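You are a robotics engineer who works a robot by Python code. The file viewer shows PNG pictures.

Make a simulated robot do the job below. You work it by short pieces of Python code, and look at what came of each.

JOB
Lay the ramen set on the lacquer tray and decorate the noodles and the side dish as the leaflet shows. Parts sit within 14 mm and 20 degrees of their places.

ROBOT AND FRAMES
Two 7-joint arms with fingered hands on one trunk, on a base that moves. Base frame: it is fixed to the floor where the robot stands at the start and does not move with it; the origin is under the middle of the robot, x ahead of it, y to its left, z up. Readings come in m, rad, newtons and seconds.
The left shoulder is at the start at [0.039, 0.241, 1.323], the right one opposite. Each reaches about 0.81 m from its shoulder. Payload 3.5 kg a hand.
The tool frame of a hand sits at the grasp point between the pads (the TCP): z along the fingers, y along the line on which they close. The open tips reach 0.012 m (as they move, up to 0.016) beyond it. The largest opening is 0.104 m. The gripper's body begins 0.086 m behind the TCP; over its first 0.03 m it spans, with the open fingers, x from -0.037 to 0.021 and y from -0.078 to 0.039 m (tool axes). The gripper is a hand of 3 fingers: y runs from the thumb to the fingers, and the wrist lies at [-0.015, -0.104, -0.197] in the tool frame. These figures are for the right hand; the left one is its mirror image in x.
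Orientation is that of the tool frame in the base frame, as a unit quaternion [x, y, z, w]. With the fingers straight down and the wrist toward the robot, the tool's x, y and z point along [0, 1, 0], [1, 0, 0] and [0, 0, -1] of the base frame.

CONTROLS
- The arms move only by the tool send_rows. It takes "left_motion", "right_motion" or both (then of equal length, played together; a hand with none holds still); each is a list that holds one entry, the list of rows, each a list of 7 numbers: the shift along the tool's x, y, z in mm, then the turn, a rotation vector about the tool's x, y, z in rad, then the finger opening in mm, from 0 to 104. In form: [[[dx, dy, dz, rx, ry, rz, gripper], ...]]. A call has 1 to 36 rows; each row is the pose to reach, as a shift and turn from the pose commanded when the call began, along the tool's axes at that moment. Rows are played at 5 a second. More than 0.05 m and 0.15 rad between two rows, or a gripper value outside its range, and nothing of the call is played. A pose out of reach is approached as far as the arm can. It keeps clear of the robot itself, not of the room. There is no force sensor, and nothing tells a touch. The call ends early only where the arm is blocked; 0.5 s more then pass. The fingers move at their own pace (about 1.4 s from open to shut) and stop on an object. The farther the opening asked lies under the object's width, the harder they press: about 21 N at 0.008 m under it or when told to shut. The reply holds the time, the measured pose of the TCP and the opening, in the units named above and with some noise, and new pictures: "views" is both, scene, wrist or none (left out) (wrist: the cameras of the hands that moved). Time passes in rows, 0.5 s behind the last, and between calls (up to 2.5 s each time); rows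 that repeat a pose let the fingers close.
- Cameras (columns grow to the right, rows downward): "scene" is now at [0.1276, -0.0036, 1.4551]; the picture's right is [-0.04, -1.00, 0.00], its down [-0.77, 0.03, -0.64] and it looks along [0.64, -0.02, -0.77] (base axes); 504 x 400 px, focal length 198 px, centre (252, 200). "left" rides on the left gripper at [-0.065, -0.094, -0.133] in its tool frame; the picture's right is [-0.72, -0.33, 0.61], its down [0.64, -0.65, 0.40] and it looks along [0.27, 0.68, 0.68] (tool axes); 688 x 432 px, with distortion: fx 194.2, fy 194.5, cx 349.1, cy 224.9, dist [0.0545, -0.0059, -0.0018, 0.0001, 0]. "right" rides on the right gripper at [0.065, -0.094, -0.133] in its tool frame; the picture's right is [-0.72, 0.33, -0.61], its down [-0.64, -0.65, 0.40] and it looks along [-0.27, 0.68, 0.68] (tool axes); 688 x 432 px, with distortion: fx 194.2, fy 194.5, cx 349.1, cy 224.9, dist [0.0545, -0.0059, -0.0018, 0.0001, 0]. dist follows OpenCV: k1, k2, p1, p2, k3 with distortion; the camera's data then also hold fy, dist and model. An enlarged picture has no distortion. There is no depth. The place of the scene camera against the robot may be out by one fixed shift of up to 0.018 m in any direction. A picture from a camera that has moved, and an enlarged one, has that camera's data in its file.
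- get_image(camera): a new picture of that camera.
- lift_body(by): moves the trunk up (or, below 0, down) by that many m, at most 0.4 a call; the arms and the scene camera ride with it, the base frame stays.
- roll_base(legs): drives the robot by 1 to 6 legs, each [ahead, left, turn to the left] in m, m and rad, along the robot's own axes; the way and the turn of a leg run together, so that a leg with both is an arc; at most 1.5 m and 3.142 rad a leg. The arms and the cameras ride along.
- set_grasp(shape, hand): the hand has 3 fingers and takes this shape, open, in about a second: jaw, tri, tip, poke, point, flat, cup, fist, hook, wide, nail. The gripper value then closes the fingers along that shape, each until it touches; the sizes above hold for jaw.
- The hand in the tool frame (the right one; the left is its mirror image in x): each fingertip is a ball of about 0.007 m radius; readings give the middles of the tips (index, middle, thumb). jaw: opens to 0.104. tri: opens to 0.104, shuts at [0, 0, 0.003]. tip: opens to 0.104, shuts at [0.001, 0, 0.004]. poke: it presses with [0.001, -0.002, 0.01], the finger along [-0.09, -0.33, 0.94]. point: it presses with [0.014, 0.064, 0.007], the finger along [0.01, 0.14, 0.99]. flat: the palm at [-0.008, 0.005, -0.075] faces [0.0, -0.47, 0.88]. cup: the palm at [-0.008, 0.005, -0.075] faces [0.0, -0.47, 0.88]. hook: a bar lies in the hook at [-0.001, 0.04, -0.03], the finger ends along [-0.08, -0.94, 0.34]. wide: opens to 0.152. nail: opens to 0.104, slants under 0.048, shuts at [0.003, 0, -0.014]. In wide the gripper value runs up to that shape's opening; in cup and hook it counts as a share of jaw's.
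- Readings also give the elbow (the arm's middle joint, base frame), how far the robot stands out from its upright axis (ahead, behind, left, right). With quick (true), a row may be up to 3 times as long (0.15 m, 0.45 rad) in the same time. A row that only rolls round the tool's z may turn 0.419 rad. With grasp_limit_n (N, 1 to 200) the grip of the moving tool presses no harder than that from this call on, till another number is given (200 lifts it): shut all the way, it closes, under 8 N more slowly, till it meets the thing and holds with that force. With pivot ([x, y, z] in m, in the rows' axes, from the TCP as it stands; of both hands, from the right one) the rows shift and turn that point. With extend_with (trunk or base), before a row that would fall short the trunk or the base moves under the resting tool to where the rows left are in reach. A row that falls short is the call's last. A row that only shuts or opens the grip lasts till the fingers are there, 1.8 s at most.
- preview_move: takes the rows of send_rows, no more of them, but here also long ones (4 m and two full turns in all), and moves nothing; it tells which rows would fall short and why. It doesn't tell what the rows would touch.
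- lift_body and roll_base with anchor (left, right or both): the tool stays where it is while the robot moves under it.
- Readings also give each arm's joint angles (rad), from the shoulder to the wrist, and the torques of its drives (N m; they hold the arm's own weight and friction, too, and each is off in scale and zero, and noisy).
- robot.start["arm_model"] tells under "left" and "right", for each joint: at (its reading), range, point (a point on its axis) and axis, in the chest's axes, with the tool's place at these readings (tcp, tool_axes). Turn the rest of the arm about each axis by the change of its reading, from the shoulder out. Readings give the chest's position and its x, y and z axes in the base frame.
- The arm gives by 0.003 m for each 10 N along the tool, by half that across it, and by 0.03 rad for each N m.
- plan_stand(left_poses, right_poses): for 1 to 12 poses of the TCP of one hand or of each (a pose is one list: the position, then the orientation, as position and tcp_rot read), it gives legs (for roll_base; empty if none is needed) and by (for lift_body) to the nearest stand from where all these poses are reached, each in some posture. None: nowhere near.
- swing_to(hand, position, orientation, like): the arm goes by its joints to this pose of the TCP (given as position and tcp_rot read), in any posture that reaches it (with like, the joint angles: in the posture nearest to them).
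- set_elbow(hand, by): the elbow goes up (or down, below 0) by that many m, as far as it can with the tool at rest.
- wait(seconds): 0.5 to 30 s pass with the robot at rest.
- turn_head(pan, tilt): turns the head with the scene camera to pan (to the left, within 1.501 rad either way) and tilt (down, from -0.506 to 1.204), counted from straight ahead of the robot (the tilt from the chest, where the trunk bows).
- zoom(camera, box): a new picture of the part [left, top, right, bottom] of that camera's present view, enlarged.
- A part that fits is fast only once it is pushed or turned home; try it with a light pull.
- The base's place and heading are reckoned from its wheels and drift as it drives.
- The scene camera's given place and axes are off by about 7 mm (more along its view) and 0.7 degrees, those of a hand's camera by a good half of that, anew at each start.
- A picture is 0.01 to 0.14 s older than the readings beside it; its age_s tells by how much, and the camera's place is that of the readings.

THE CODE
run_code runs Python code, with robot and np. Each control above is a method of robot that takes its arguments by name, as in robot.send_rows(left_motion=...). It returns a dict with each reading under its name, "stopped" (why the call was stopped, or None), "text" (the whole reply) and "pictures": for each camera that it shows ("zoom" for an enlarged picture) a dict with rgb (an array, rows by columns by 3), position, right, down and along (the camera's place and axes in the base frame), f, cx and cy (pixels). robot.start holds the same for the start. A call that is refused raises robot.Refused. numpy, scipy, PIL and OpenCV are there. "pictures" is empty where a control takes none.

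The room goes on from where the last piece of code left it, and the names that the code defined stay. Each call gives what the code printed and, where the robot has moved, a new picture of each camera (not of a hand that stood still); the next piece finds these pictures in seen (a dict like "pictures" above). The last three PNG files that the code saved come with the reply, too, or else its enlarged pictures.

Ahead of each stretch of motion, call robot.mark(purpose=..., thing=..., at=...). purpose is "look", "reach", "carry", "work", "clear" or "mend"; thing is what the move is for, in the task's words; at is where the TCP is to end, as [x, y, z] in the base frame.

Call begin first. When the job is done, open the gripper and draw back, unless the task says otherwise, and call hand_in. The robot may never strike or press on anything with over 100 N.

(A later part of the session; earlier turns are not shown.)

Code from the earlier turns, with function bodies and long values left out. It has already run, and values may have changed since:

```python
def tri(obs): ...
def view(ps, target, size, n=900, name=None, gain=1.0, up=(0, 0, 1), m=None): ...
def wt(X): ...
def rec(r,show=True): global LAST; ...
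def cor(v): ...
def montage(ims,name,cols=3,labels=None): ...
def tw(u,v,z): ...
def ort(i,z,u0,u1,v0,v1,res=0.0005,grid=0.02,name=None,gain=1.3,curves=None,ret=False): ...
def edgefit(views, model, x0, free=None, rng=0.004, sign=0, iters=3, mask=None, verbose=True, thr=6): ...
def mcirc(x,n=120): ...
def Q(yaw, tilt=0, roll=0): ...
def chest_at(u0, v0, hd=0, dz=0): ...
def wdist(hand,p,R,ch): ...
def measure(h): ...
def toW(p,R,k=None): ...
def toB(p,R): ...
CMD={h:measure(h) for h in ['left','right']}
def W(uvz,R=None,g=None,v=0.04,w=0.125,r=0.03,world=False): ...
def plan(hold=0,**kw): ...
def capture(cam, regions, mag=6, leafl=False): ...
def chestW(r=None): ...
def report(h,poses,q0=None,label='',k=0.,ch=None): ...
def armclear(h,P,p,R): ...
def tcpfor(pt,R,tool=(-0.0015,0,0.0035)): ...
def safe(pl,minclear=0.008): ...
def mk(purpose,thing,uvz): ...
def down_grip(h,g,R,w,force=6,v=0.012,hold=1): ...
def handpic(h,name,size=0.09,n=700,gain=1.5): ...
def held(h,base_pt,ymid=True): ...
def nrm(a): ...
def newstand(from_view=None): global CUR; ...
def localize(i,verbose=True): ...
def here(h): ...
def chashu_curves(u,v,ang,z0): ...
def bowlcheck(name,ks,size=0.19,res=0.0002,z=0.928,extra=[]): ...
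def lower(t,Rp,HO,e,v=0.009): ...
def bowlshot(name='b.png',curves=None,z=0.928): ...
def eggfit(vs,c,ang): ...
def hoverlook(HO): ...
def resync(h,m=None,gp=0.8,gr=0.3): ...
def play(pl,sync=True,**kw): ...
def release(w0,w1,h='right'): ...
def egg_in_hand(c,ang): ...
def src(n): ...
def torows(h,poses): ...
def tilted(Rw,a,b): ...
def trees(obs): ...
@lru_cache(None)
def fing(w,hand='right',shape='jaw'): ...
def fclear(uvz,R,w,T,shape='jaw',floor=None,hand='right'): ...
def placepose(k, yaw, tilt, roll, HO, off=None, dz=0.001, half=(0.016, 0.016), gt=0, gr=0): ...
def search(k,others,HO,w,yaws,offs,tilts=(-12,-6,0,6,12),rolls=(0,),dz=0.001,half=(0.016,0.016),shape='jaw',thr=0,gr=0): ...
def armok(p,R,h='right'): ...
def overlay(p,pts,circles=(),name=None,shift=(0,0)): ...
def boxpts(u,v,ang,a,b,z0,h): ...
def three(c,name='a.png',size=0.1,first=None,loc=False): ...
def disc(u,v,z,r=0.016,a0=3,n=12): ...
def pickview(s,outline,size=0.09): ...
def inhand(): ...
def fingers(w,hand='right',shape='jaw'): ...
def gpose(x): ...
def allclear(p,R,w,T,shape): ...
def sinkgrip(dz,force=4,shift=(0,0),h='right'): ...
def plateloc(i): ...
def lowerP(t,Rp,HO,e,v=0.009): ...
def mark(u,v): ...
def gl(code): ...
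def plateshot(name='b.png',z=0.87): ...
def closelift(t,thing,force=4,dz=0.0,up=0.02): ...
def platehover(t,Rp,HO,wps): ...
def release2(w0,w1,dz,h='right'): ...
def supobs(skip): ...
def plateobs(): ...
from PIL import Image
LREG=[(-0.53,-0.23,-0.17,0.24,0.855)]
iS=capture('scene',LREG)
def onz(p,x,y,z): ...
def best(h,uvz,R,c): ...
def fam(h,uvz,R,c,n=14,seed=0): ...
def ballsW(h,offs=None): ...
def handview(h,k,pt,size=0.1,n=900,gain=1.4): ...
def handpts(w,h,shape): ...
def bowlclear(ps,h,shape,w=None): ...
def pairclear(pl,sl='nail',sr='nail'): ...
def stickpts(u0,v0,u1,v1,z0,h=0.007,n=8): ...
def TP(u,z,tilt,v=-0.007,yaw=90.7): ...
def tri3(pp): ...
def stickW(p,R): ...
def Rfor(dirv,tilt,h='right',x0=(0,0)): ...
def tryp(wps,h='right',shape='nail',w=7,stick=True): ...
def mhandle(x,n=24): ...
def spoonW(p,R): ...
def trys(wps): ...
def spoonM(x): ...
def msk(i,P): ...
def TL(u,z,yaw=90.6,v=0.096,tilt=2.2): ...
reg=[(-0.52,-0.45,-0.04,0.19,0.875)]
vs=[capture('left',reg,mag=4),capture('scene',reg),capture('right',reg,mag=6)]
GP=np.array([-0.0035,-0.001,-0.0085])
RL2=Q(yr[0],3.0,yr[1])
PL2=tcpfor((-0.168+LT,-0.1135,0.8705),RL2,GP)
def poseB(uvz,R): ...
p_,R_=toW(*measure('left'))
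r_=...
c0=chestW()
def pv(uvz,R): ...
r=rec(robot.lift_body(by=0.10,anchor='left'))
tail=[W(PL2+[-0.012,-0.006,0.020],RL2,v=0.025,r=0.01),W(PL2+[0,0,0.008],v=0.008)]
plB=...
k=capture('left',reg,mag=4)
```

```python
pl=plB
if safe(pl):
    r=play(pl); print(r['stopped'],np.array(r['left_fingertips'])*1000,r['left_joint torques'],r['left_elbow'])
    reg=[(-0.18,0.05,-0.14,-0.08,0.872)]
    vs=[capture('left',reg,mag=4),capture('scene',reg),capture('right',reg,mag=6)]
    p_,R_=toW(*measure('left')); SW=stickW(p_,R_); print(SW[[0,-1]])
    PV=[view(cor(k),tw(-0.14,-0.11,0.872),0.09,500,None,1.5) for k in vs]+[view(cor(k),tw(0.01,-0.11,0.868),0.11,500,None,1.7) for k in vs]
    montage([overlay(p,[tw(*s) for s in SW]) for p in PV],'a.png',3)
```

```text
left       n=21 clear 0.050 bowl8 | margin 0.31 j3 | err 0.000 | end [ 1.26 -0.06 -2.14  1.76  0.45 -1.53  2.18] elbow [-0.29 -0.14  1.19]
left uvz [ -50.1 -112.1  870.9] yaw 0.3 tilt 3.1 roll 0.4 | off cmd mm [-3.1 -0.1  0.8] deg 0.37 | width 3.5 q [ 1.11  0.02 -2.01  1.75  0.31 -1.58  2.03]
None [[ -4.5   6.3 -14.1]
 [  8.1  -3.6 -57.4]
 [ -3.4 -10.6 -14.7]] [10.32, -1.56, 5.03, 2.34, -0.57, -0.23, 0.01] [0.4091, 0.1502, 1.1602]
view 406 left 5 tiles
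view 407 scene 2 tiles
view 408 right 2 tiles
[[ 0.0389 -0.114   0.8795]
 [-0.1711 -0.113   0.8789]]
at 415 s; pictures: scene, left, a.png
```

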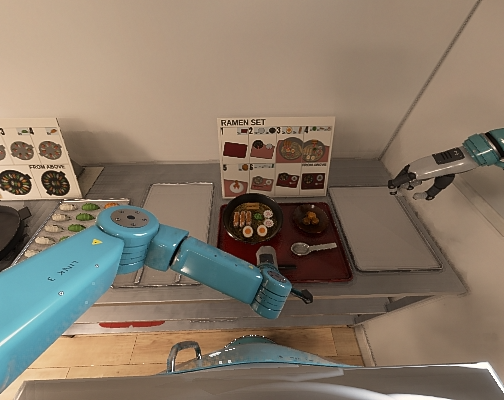

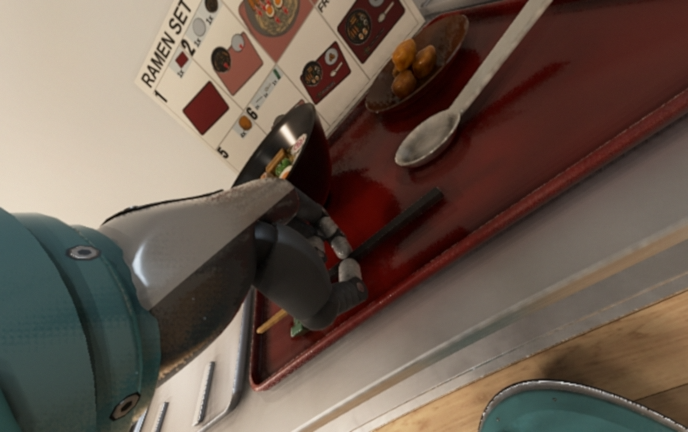

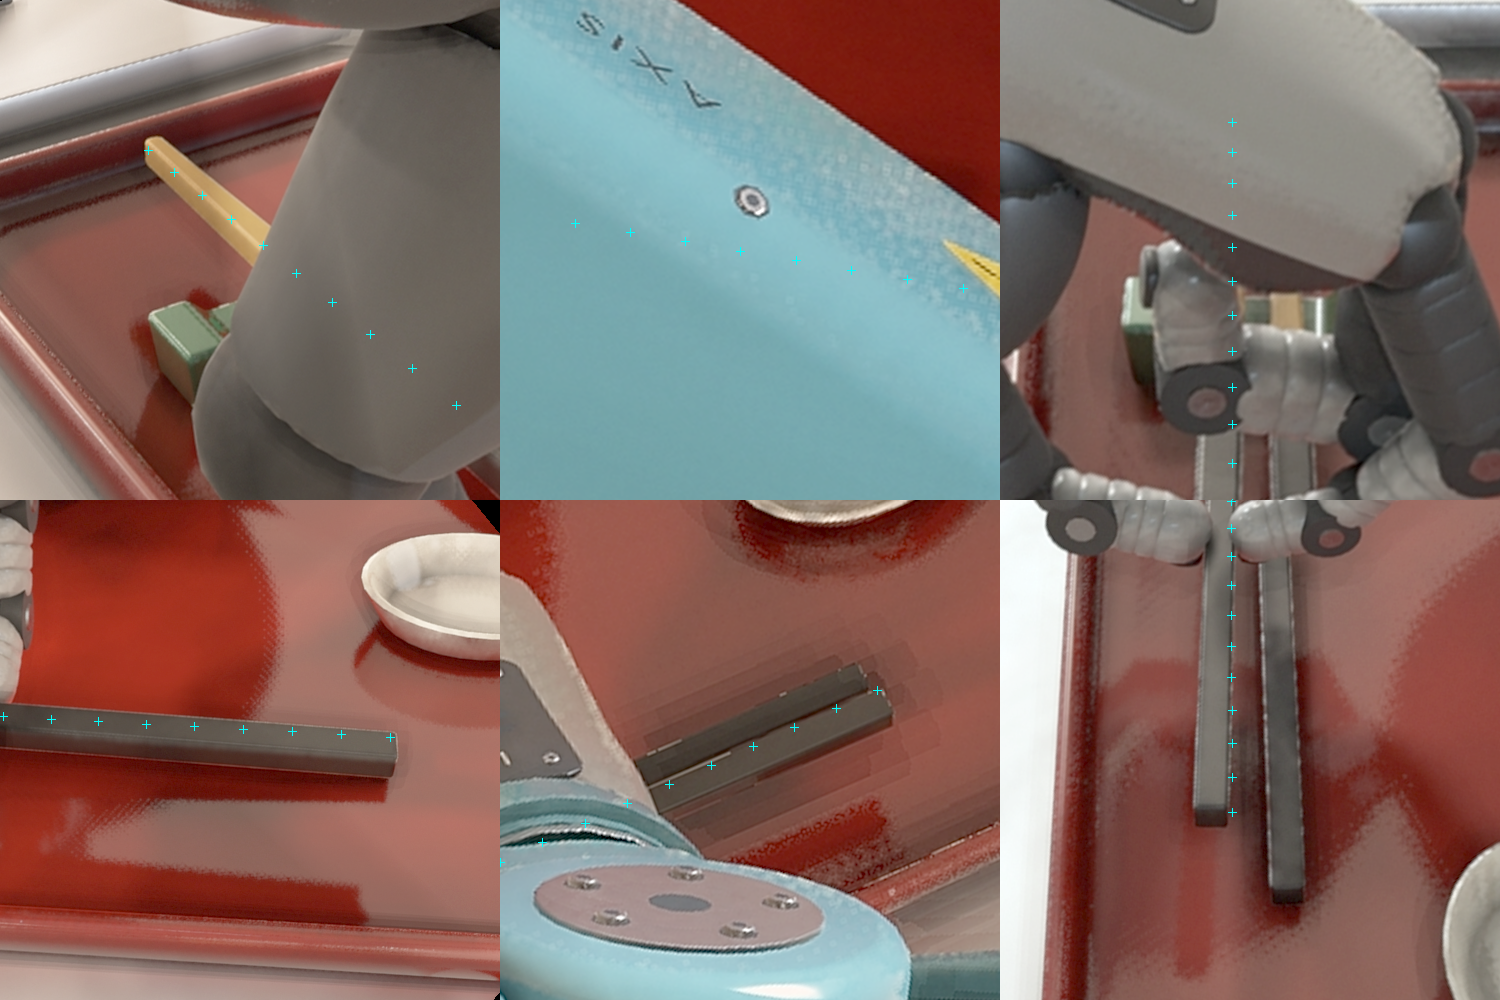

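```python
Xb,e=tri([(PV[3],395,254),(PV[4],385,204),(PV[5],210,315)]); b_=wt(Xb); print('held blunt',b_.round(4),e)
print('first blunt by right',onz(PV[5],287,395,0.8565).round(4),'by scene',onz(PV[4],362,180,0.8565).round(4))
print('right cam: held near junction',onz(PV[2],219,470,0.882).round(4),'first',onz(PV[2],292,470,0.8655).round(4), 'held blunt',onz(PV[5],210,315,b_[2]).round(4))
for z_ in (0.874,0.877,0.880,0.883): print(z_,onz(PV[0],152,148,z_).round(4))
kk=capture('right',[(-0.14,0.0,-0.16,-0.07,0.875)],mag=6)
p=view(cor(kk),tw(-0.046,-0.112,0.875),0.09,900,None,1.6); Image.fromarray(p['rgb']).save('a.png'); PZ=p
```

```text
held blunt [ 0.0393 -0.1183  0.8795] [0.0003, 0.0007, 0.0005]
first blunt by right [ 0.042  -0.1025  0.8565] by scene [ 0.0425 -0.1017  0.8565]
right cam: held near junction [-0.0661 -0.1157  0.882 ] first [-0.0859 -0.1034  0.8655] held blunt [ 0.0394 -0.1187  0.8795]
0.874 [-0.1795 -0.1077  0.874 ]
0.877 [-0.1747 -0.1103  0.877 ]
0.88 [-0.1699 -0.1129  0.88  ]
0.883 [-0.1651 -0.1155  0.883 ]
view 409 right 1 tiles
at 415 s; pictures: a.png
```

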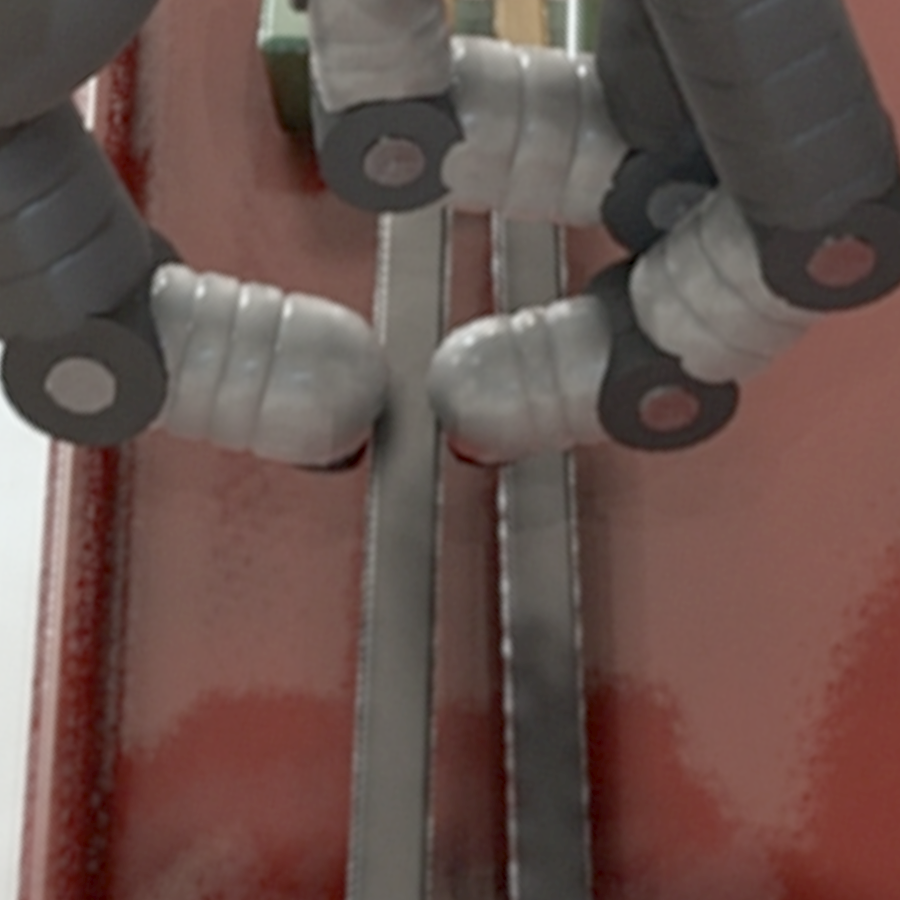

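```python
g_=wt(p_+R_.apply(GP)); print(g_)
RL3=Q(2.2,3.0,0.2); PL3=tcpfor((g_[0]+0.003,g_[1],g_[2]-0.0080),RL3,GP); print(PL3,bowlclear([(tw(*PL3),RL3,w) for w in (7,15)],'left','nail'))
mk('carry','chopstick',PL3)
pl=plan(left=[W(PL3+[0,0,0.004],RL3,v=0.003,r=0.001),W(PL3,v=0.002)])
if safe(pl):
    r=play(pl,False); print(r['stopped'],np.array(r['left_fingertips'])*1000,r['left_joint torques'])
    vs=[capture('left',reg,mag=4),capture('scene',reg),capture('right',reg,mag=6)]
    p_,R_=toW(*measure('left')); SW=stickW(p_,R_); print(SW[[0,-1]])
    PV=[view(cor(vs[0]),tw(-0.13,-0.11,0.868),0.09,600,None,1.5),view(cor(vs[2]),tw(-0.07,-0.11,0.868),0.09,600,None,1.6),view(cor(vs[2]),tw(0.01,-0.11,0.866),0.09,600,None,1.6),view(cor(vs[0]),tw(-0.035,-0.11,0.868),0.07,600,None,1.9),view(cor(vs[0]),tw(0.02,-0.11,0.866),0.09,600,None,1.9),view(cor(vs[1]),tw(0.01,-0.11,0.866),0.09,600,None,1.9)]
    montage([p['rgb'] for p in PV],'a.png',3); Image.open('a.png').resize((1500,1000)).save('a.png')
```

```text
[-0.0466 -0.1136  0.8793]
[-0.0472 -0.1123  0.8628] [13. 12.]
left       n=5 clear 0.046 table8 | margin 0.41 j2 | err 0.000 | end [ 1.09  0.01 -2.    1.72  0.31 -1.59  2.05] elbow [-0.31 -0.16  1.15]
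left uvz [ -47.1 -113.6  862.5] yaw 1.8 tilt 3.1 roll 0.4 | off cmd mm [ 0.1 -1.3 -0.4] deg 0.45 | width 3.5 q [ 1.11  0.   -2.02  1.72  0.32 -1.58  2.06]
None [[ -4.5   6.3 -14.1]
 [  8.1  -3.6 -57.4]
 [ -3.4 -10.6 -14.7]] [9.45, -2.55, 5.01, 1.82, -0.6, -0.22, 0.02]
view 410 left 5 tiles
view 411 scene 2 tiles
view 412 right 2 tiles
[[ 0.042  -0.1132  0.8711]
 [-0.168  -0.1176  0.8705]]
at 416 s; pictures: scene, left, a.png
```

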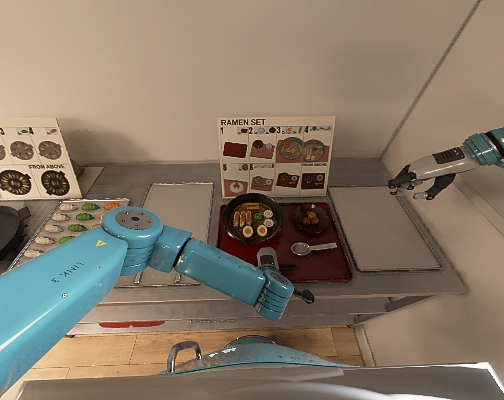

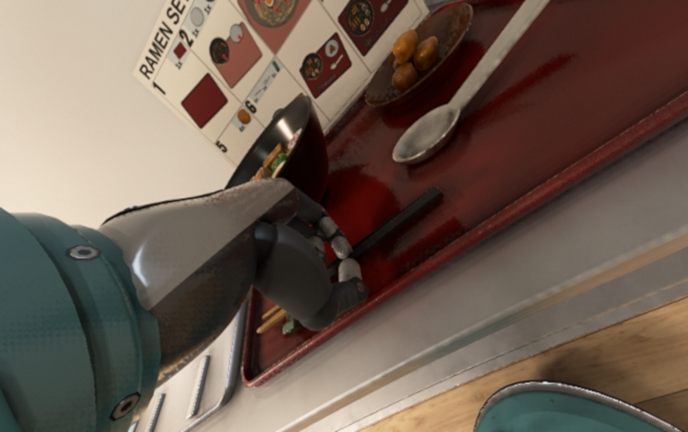

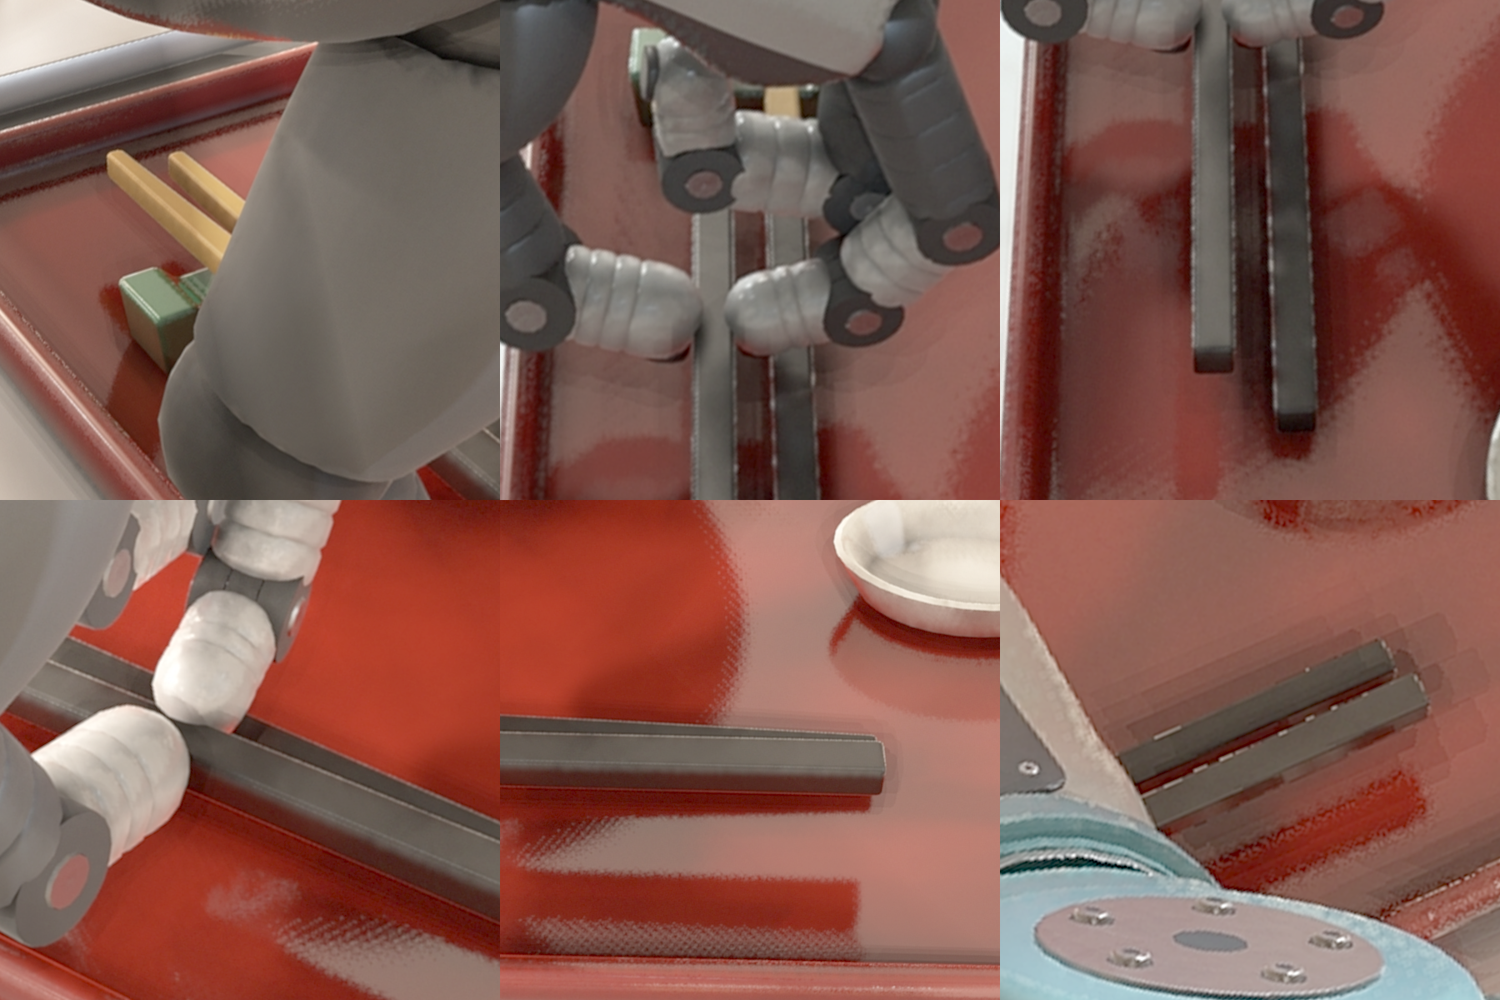

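```python
LPK=np.array([-0.36,-0.02,1.05]); mk('clear','chopstick',LPK)
p0,R0=toW(*CMD['left']); p1=tw(*(wt(p0)+[0,0.0004,0]))
r=play({'left':[(p1,R0,0.),(p1,R0,7.5),(p1,R0,11.),(p1,R0,15.)]},sync=False); print(np.array(r['left_fingertips'])*1000); resync('left',gp=0.5,gr=0.15)
vs=[capture('left',reg,mag=4),capture('scene',reg),capture('right',reg,mag=6)]
PV=[view(cor(vs[0]),tw(-0.13,-0.11,0.868),0.09,500,None,1.5),view(cor(vs[2]),tw(-0.07,-0.11,0.868),0.09,500,None,1.6),view(cor(vs[2]),tw(0.01,-0.11,0.866),0.09,500,None,1.6),view(cor(vs[0]),tw(-0.035,-0.11,0.868),0.07,500,None,1.9),view(cor(vs[0]),tw(0.02,-0.11,0.866),0.09,500,None,1.9),view(cor(vs[1]),tw(0.01,-0.11,0.866),0.09,500,None,1.9)]
montage([p['rgb'] for p in PV],'a.png',3)
```

```text
left uvz [ -47.  -113.7  862.6] yaw 1.8 tilt 3.1 roll 0.4 | off cmd mm [ 0.2 -1.9 -0.2] deg 0.45 | width 14.9 q [ 1.11  0.   -2.02  1.72  0.32 -1.58  2.06]
[[ -3.5  14.7 -14.1]
 [  9.   -3.7 -48.6]
 [ -3.7 -14.4 -14.8]]
view 413 left 5 tiles
view 414 scene 2 tiles
view 415 right 2 tiles
at 417 s; pictures: scene, left, a.png
```

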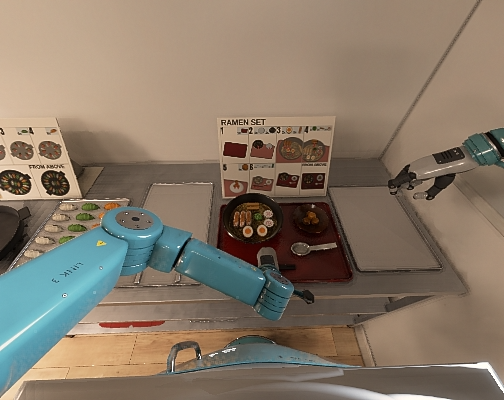

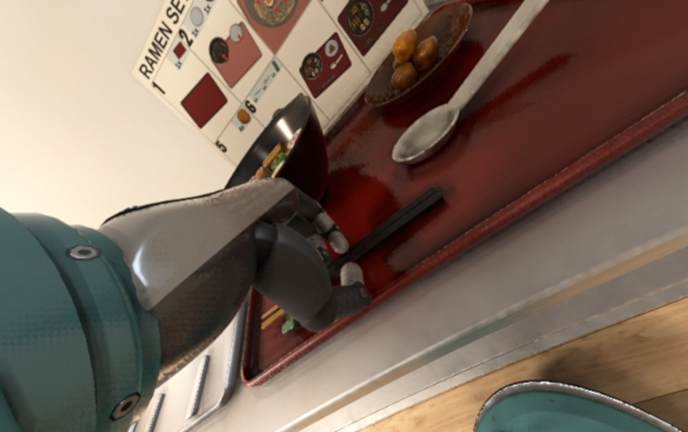

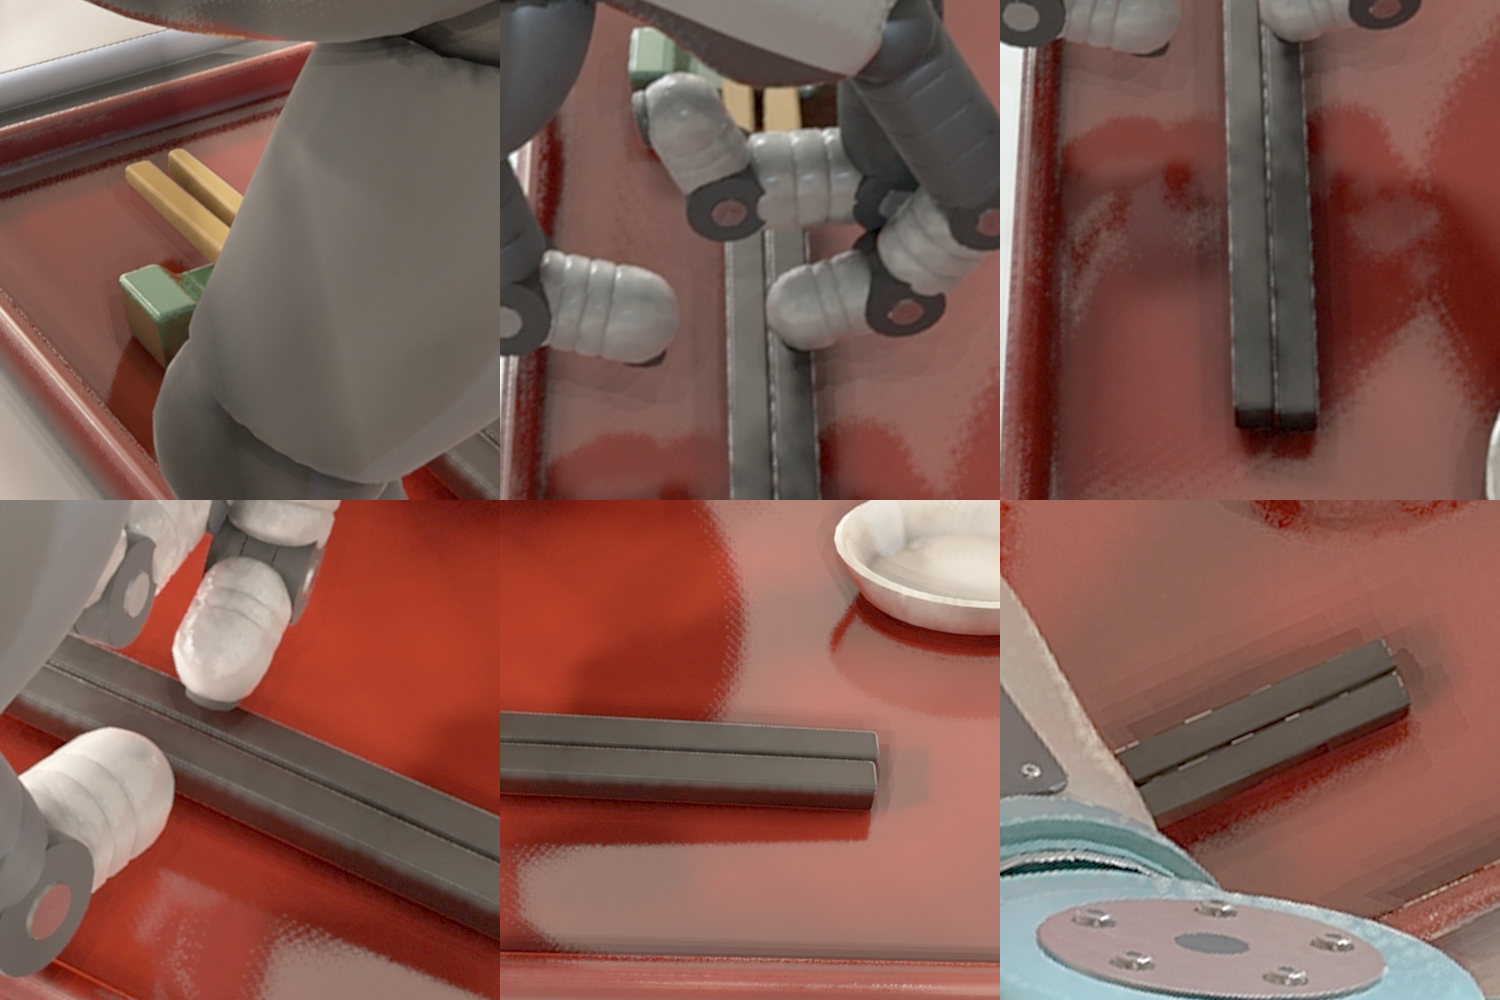

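```python
p0=wt(toW(*CMD['left'])[0])
pl=plan(left=[W(p0+[-0.002,-0.006,0.022],Q(1,3,0.4),15,v=0.008,r=0.008),W((-0.15,-0.128,0.892),Q(0,3,0),15,v=0.028,r=0.04),W((-0.28,-0.09,0.94),Q(-15,0,0),35,v=0.035,r=0.05),W(LPK,Q(-50,0,0),60,v=0.035)])
bc=bowlclear(pl['left'],'left','nail'); print(bc)
if bc.min()>=9 and safe(pl):
    r=play(pl); print(r['stopped'],r['left_elbow'])
    FR=[(-0.22,0.22,-0.16,0.16,0.86),(-0.19,0.02,-0.07,0.14,0.93)]
    kS=capture('scene',FR); kL=capture('left',FR,mag=5); kR=capture('right',FR,mag=5)
    ort(kS,0.862,-0.22,0.22,-0.165,0.16,res=0.0004,grid=0.02,name='a.png',gain=1.6)
```

```text
[ 12.  11.  11.  10.  11.  15.  21.  29.  41.  59.  78.  96. 113. 130. 148. 168. 179.]
left       n=17 clear 0.050 table8 | margin 0.00 j3 | err 0.073 | end [ 2.19  1.11 -2.51  1.99  1.8  -0.45 -0.26] elbow [-0.6  -0.28  1.38]
left uvz [-359.6  -19.6 1050.6] yaw -50.1 tilt -0.1 roll 0.2 | off cmd mm [0.4 0.4 0.6] deg 0.24 | width 59.8 q [ 1.89  1.23 -2.1   2.    1.65 -0.64 -0.19]
None [0.2167, 0.4056, 1.3291]
view 416 scene 6 tiles
view 417 left 7 tiles
view 418 right 6 tiles
at 421 s; pictures: scene, left, a.png
```

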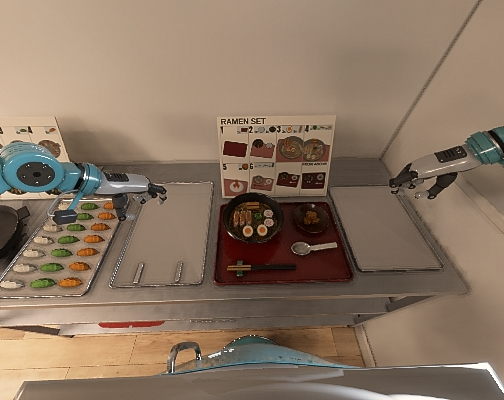

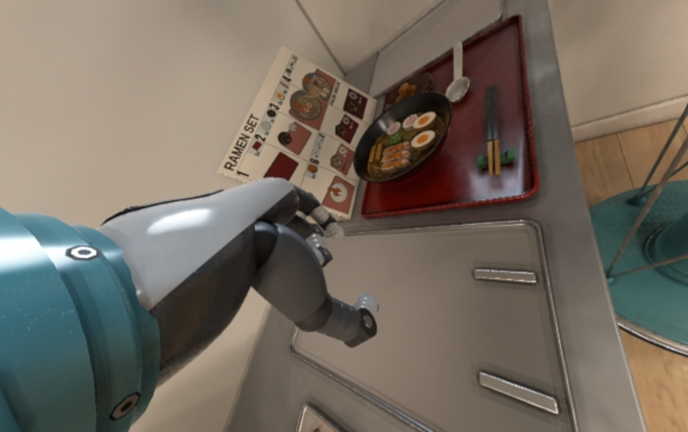

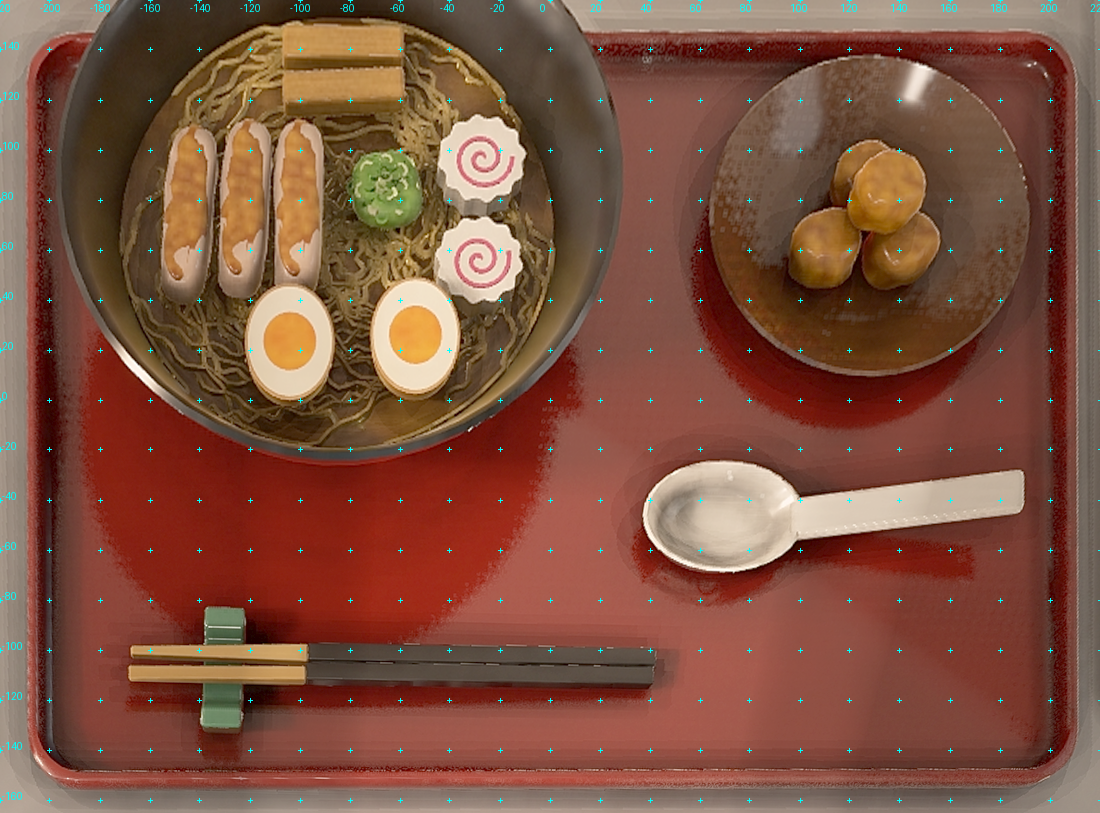

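```python
sx=edgefit([kS,kL,kR],spoonM,[0.068,-0.049,0.853,0.0,0.0],rng=0.003,iters=4,thr=5); print('spoon',np.degrees(sx[3:]))
edgefit([kS,kL,kR],mcirc,[-0.0865,0.0355,0.939,0.099],rng=0.002)
edgefit([kS,kR],mcirc,[0.1218,0.0633,0.872,0.062],rng=0.003)
kl=capture('scene',[],leafl=True)
ims=[view(cor(kL),tw(-0.125,-0.108,0.862),0.11,500,None,1.5)['rgb'],view(cor(kR),tw(0.0,-0.106,0.86),0.11,500,None,1.6)['rgb'],view(cor(kR),tw(0.122,0.064,0.885),0.13,500,None,1.5)['rgb'],
     view(cor(kL),tw(-0.0865,0.0355,0.92),0.2,500,None,1.5)['rgb'],view(cor(kS),tw(-0.0865,0.0355,0.92),0.2,500,None,1.5)['rgb'],view(cor(kl),tw(0.155,0.215,0.925),0.115,500,None,1.3)['rgb']]
montage(ims,'a.png',3)
k=capture('scene',LREG); Image.fromarray(np.hstack([ort(iS,0.857,-0.54,-0.22,-0.18,0.25,res=0.0007,grid=0.02),ort(k,0.857,-0.54,-0.22,-0.18,0.25,res=0.0007,grid=0.02)])).save('b.png')
```

```text
[ 0.0681 -0.0497  0.8544 -0.0147  0.0045] [100, 99, 101] med res mm 0.24
spoon [-0.8415  0.2566]
[-0.0861  0.0349  0.9392  0.0989] [120, 119, 117] med res mm 0.28
[0.1221 0.0633 0.877  0.0624] [120, 115] med res mm 0.22
view 419 scene 4 tiles
view 420 scene 6 tiles
at 421 s; pictures: a.png, b.png
```

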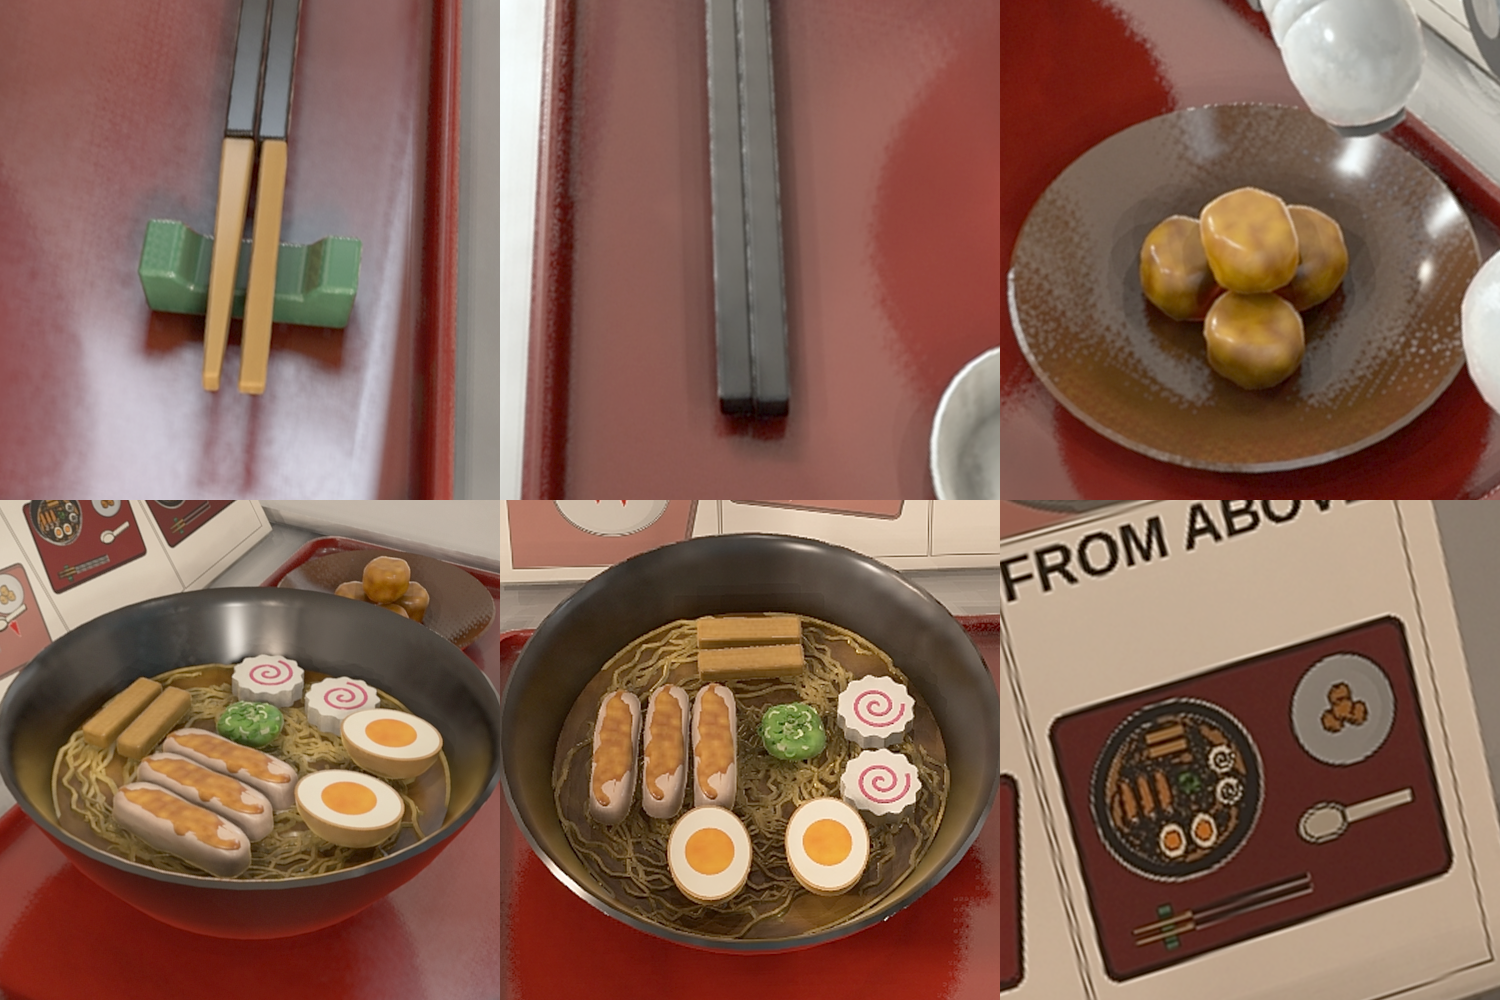

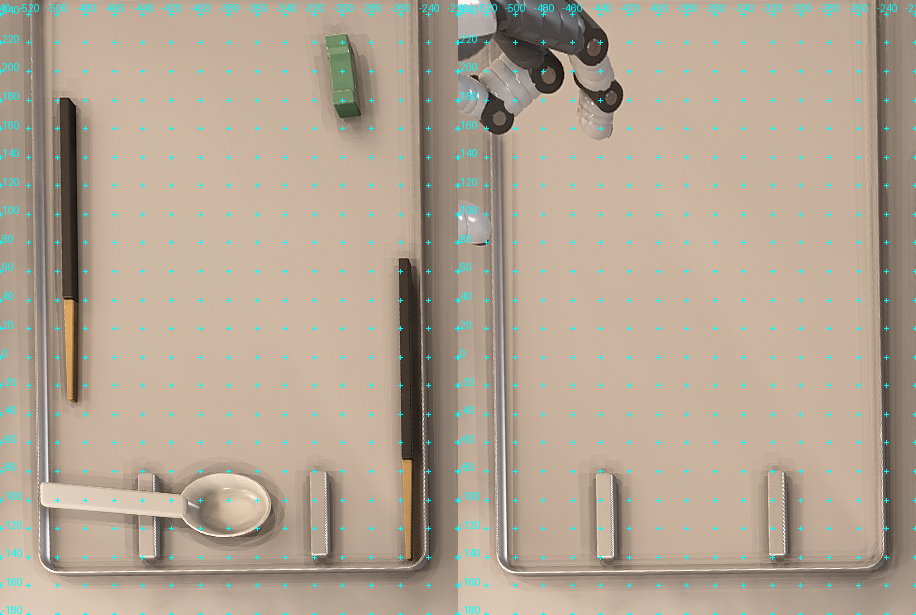

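```python
p0=here('right'); PE=p0+[-0.005,-0.04,0.0]; mk('clear','ramen set',PE)
pl=plan(right=[W(PE,None,90,v=0.015)])
if safe(pl):
    r=play(pl); print(r['stopped'],r['right_width'],r['left_width'])
k=capture('scene',FR)
a=ort(k,0.862,-0.22,0.22,-0.165,0.2,res=0.0005,grid=0.05,name='a.png',gain=1.6)
```

```text
right      n=6 clear 0.077 wall2 | margin 0.59 j6 | err 0.000 | end [ 0.75  1.42 -0.65  1.81  2.02 -1.3  -1.05] elbow [ 0.44 -0.35  1.28]
right uvz [ 274.6  -71.6 1100.4] yaw 76.1 tilt 0.3 roll -0.3 | off cmd mm [ 0.4 -1.1  1.4] deg 0.21 | width 90.1 q [ 0.74  1.43 -0.63  1.81  2.03 -1.3  -1.06]
None 0.0901 0.0598
view 421 scene 6 tiles
at 423 s; pictures: scene, right, a.png
```

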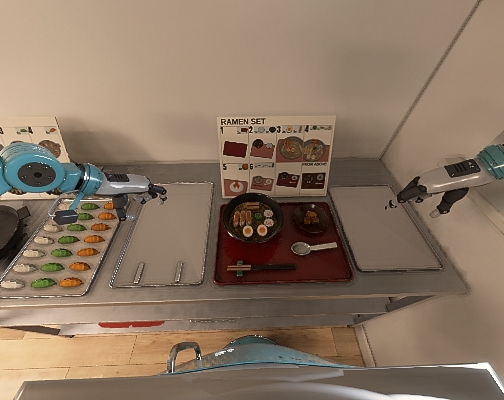

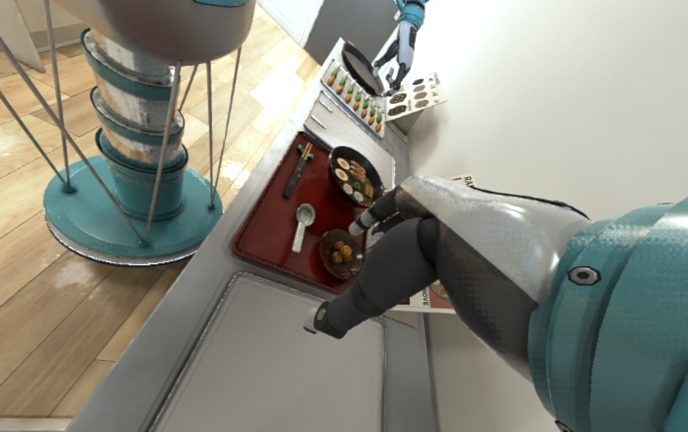

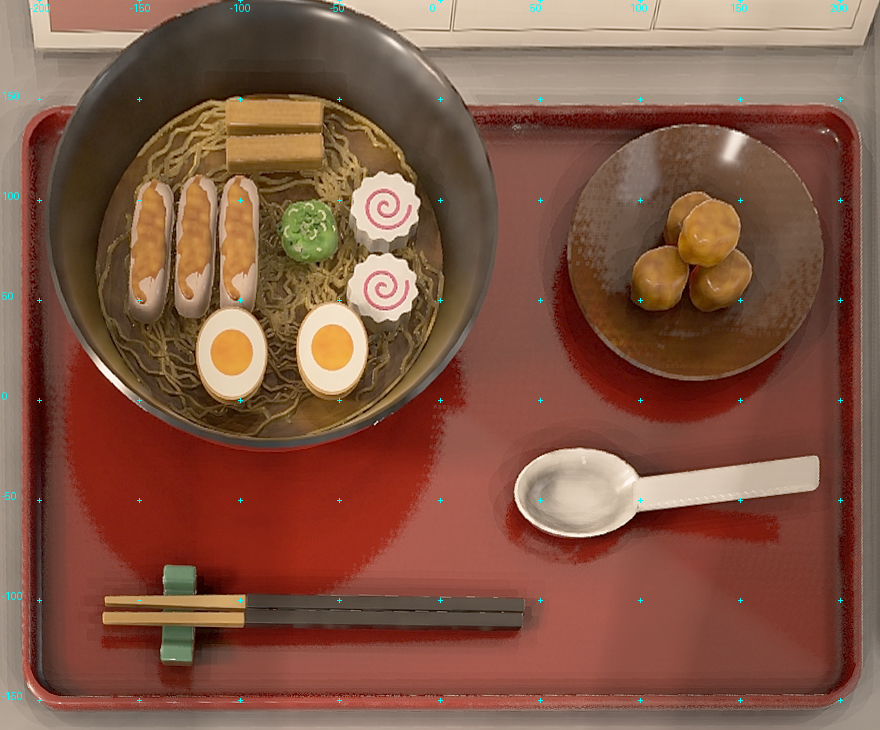

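Request:
hand_in()

```text
Handed in.
```

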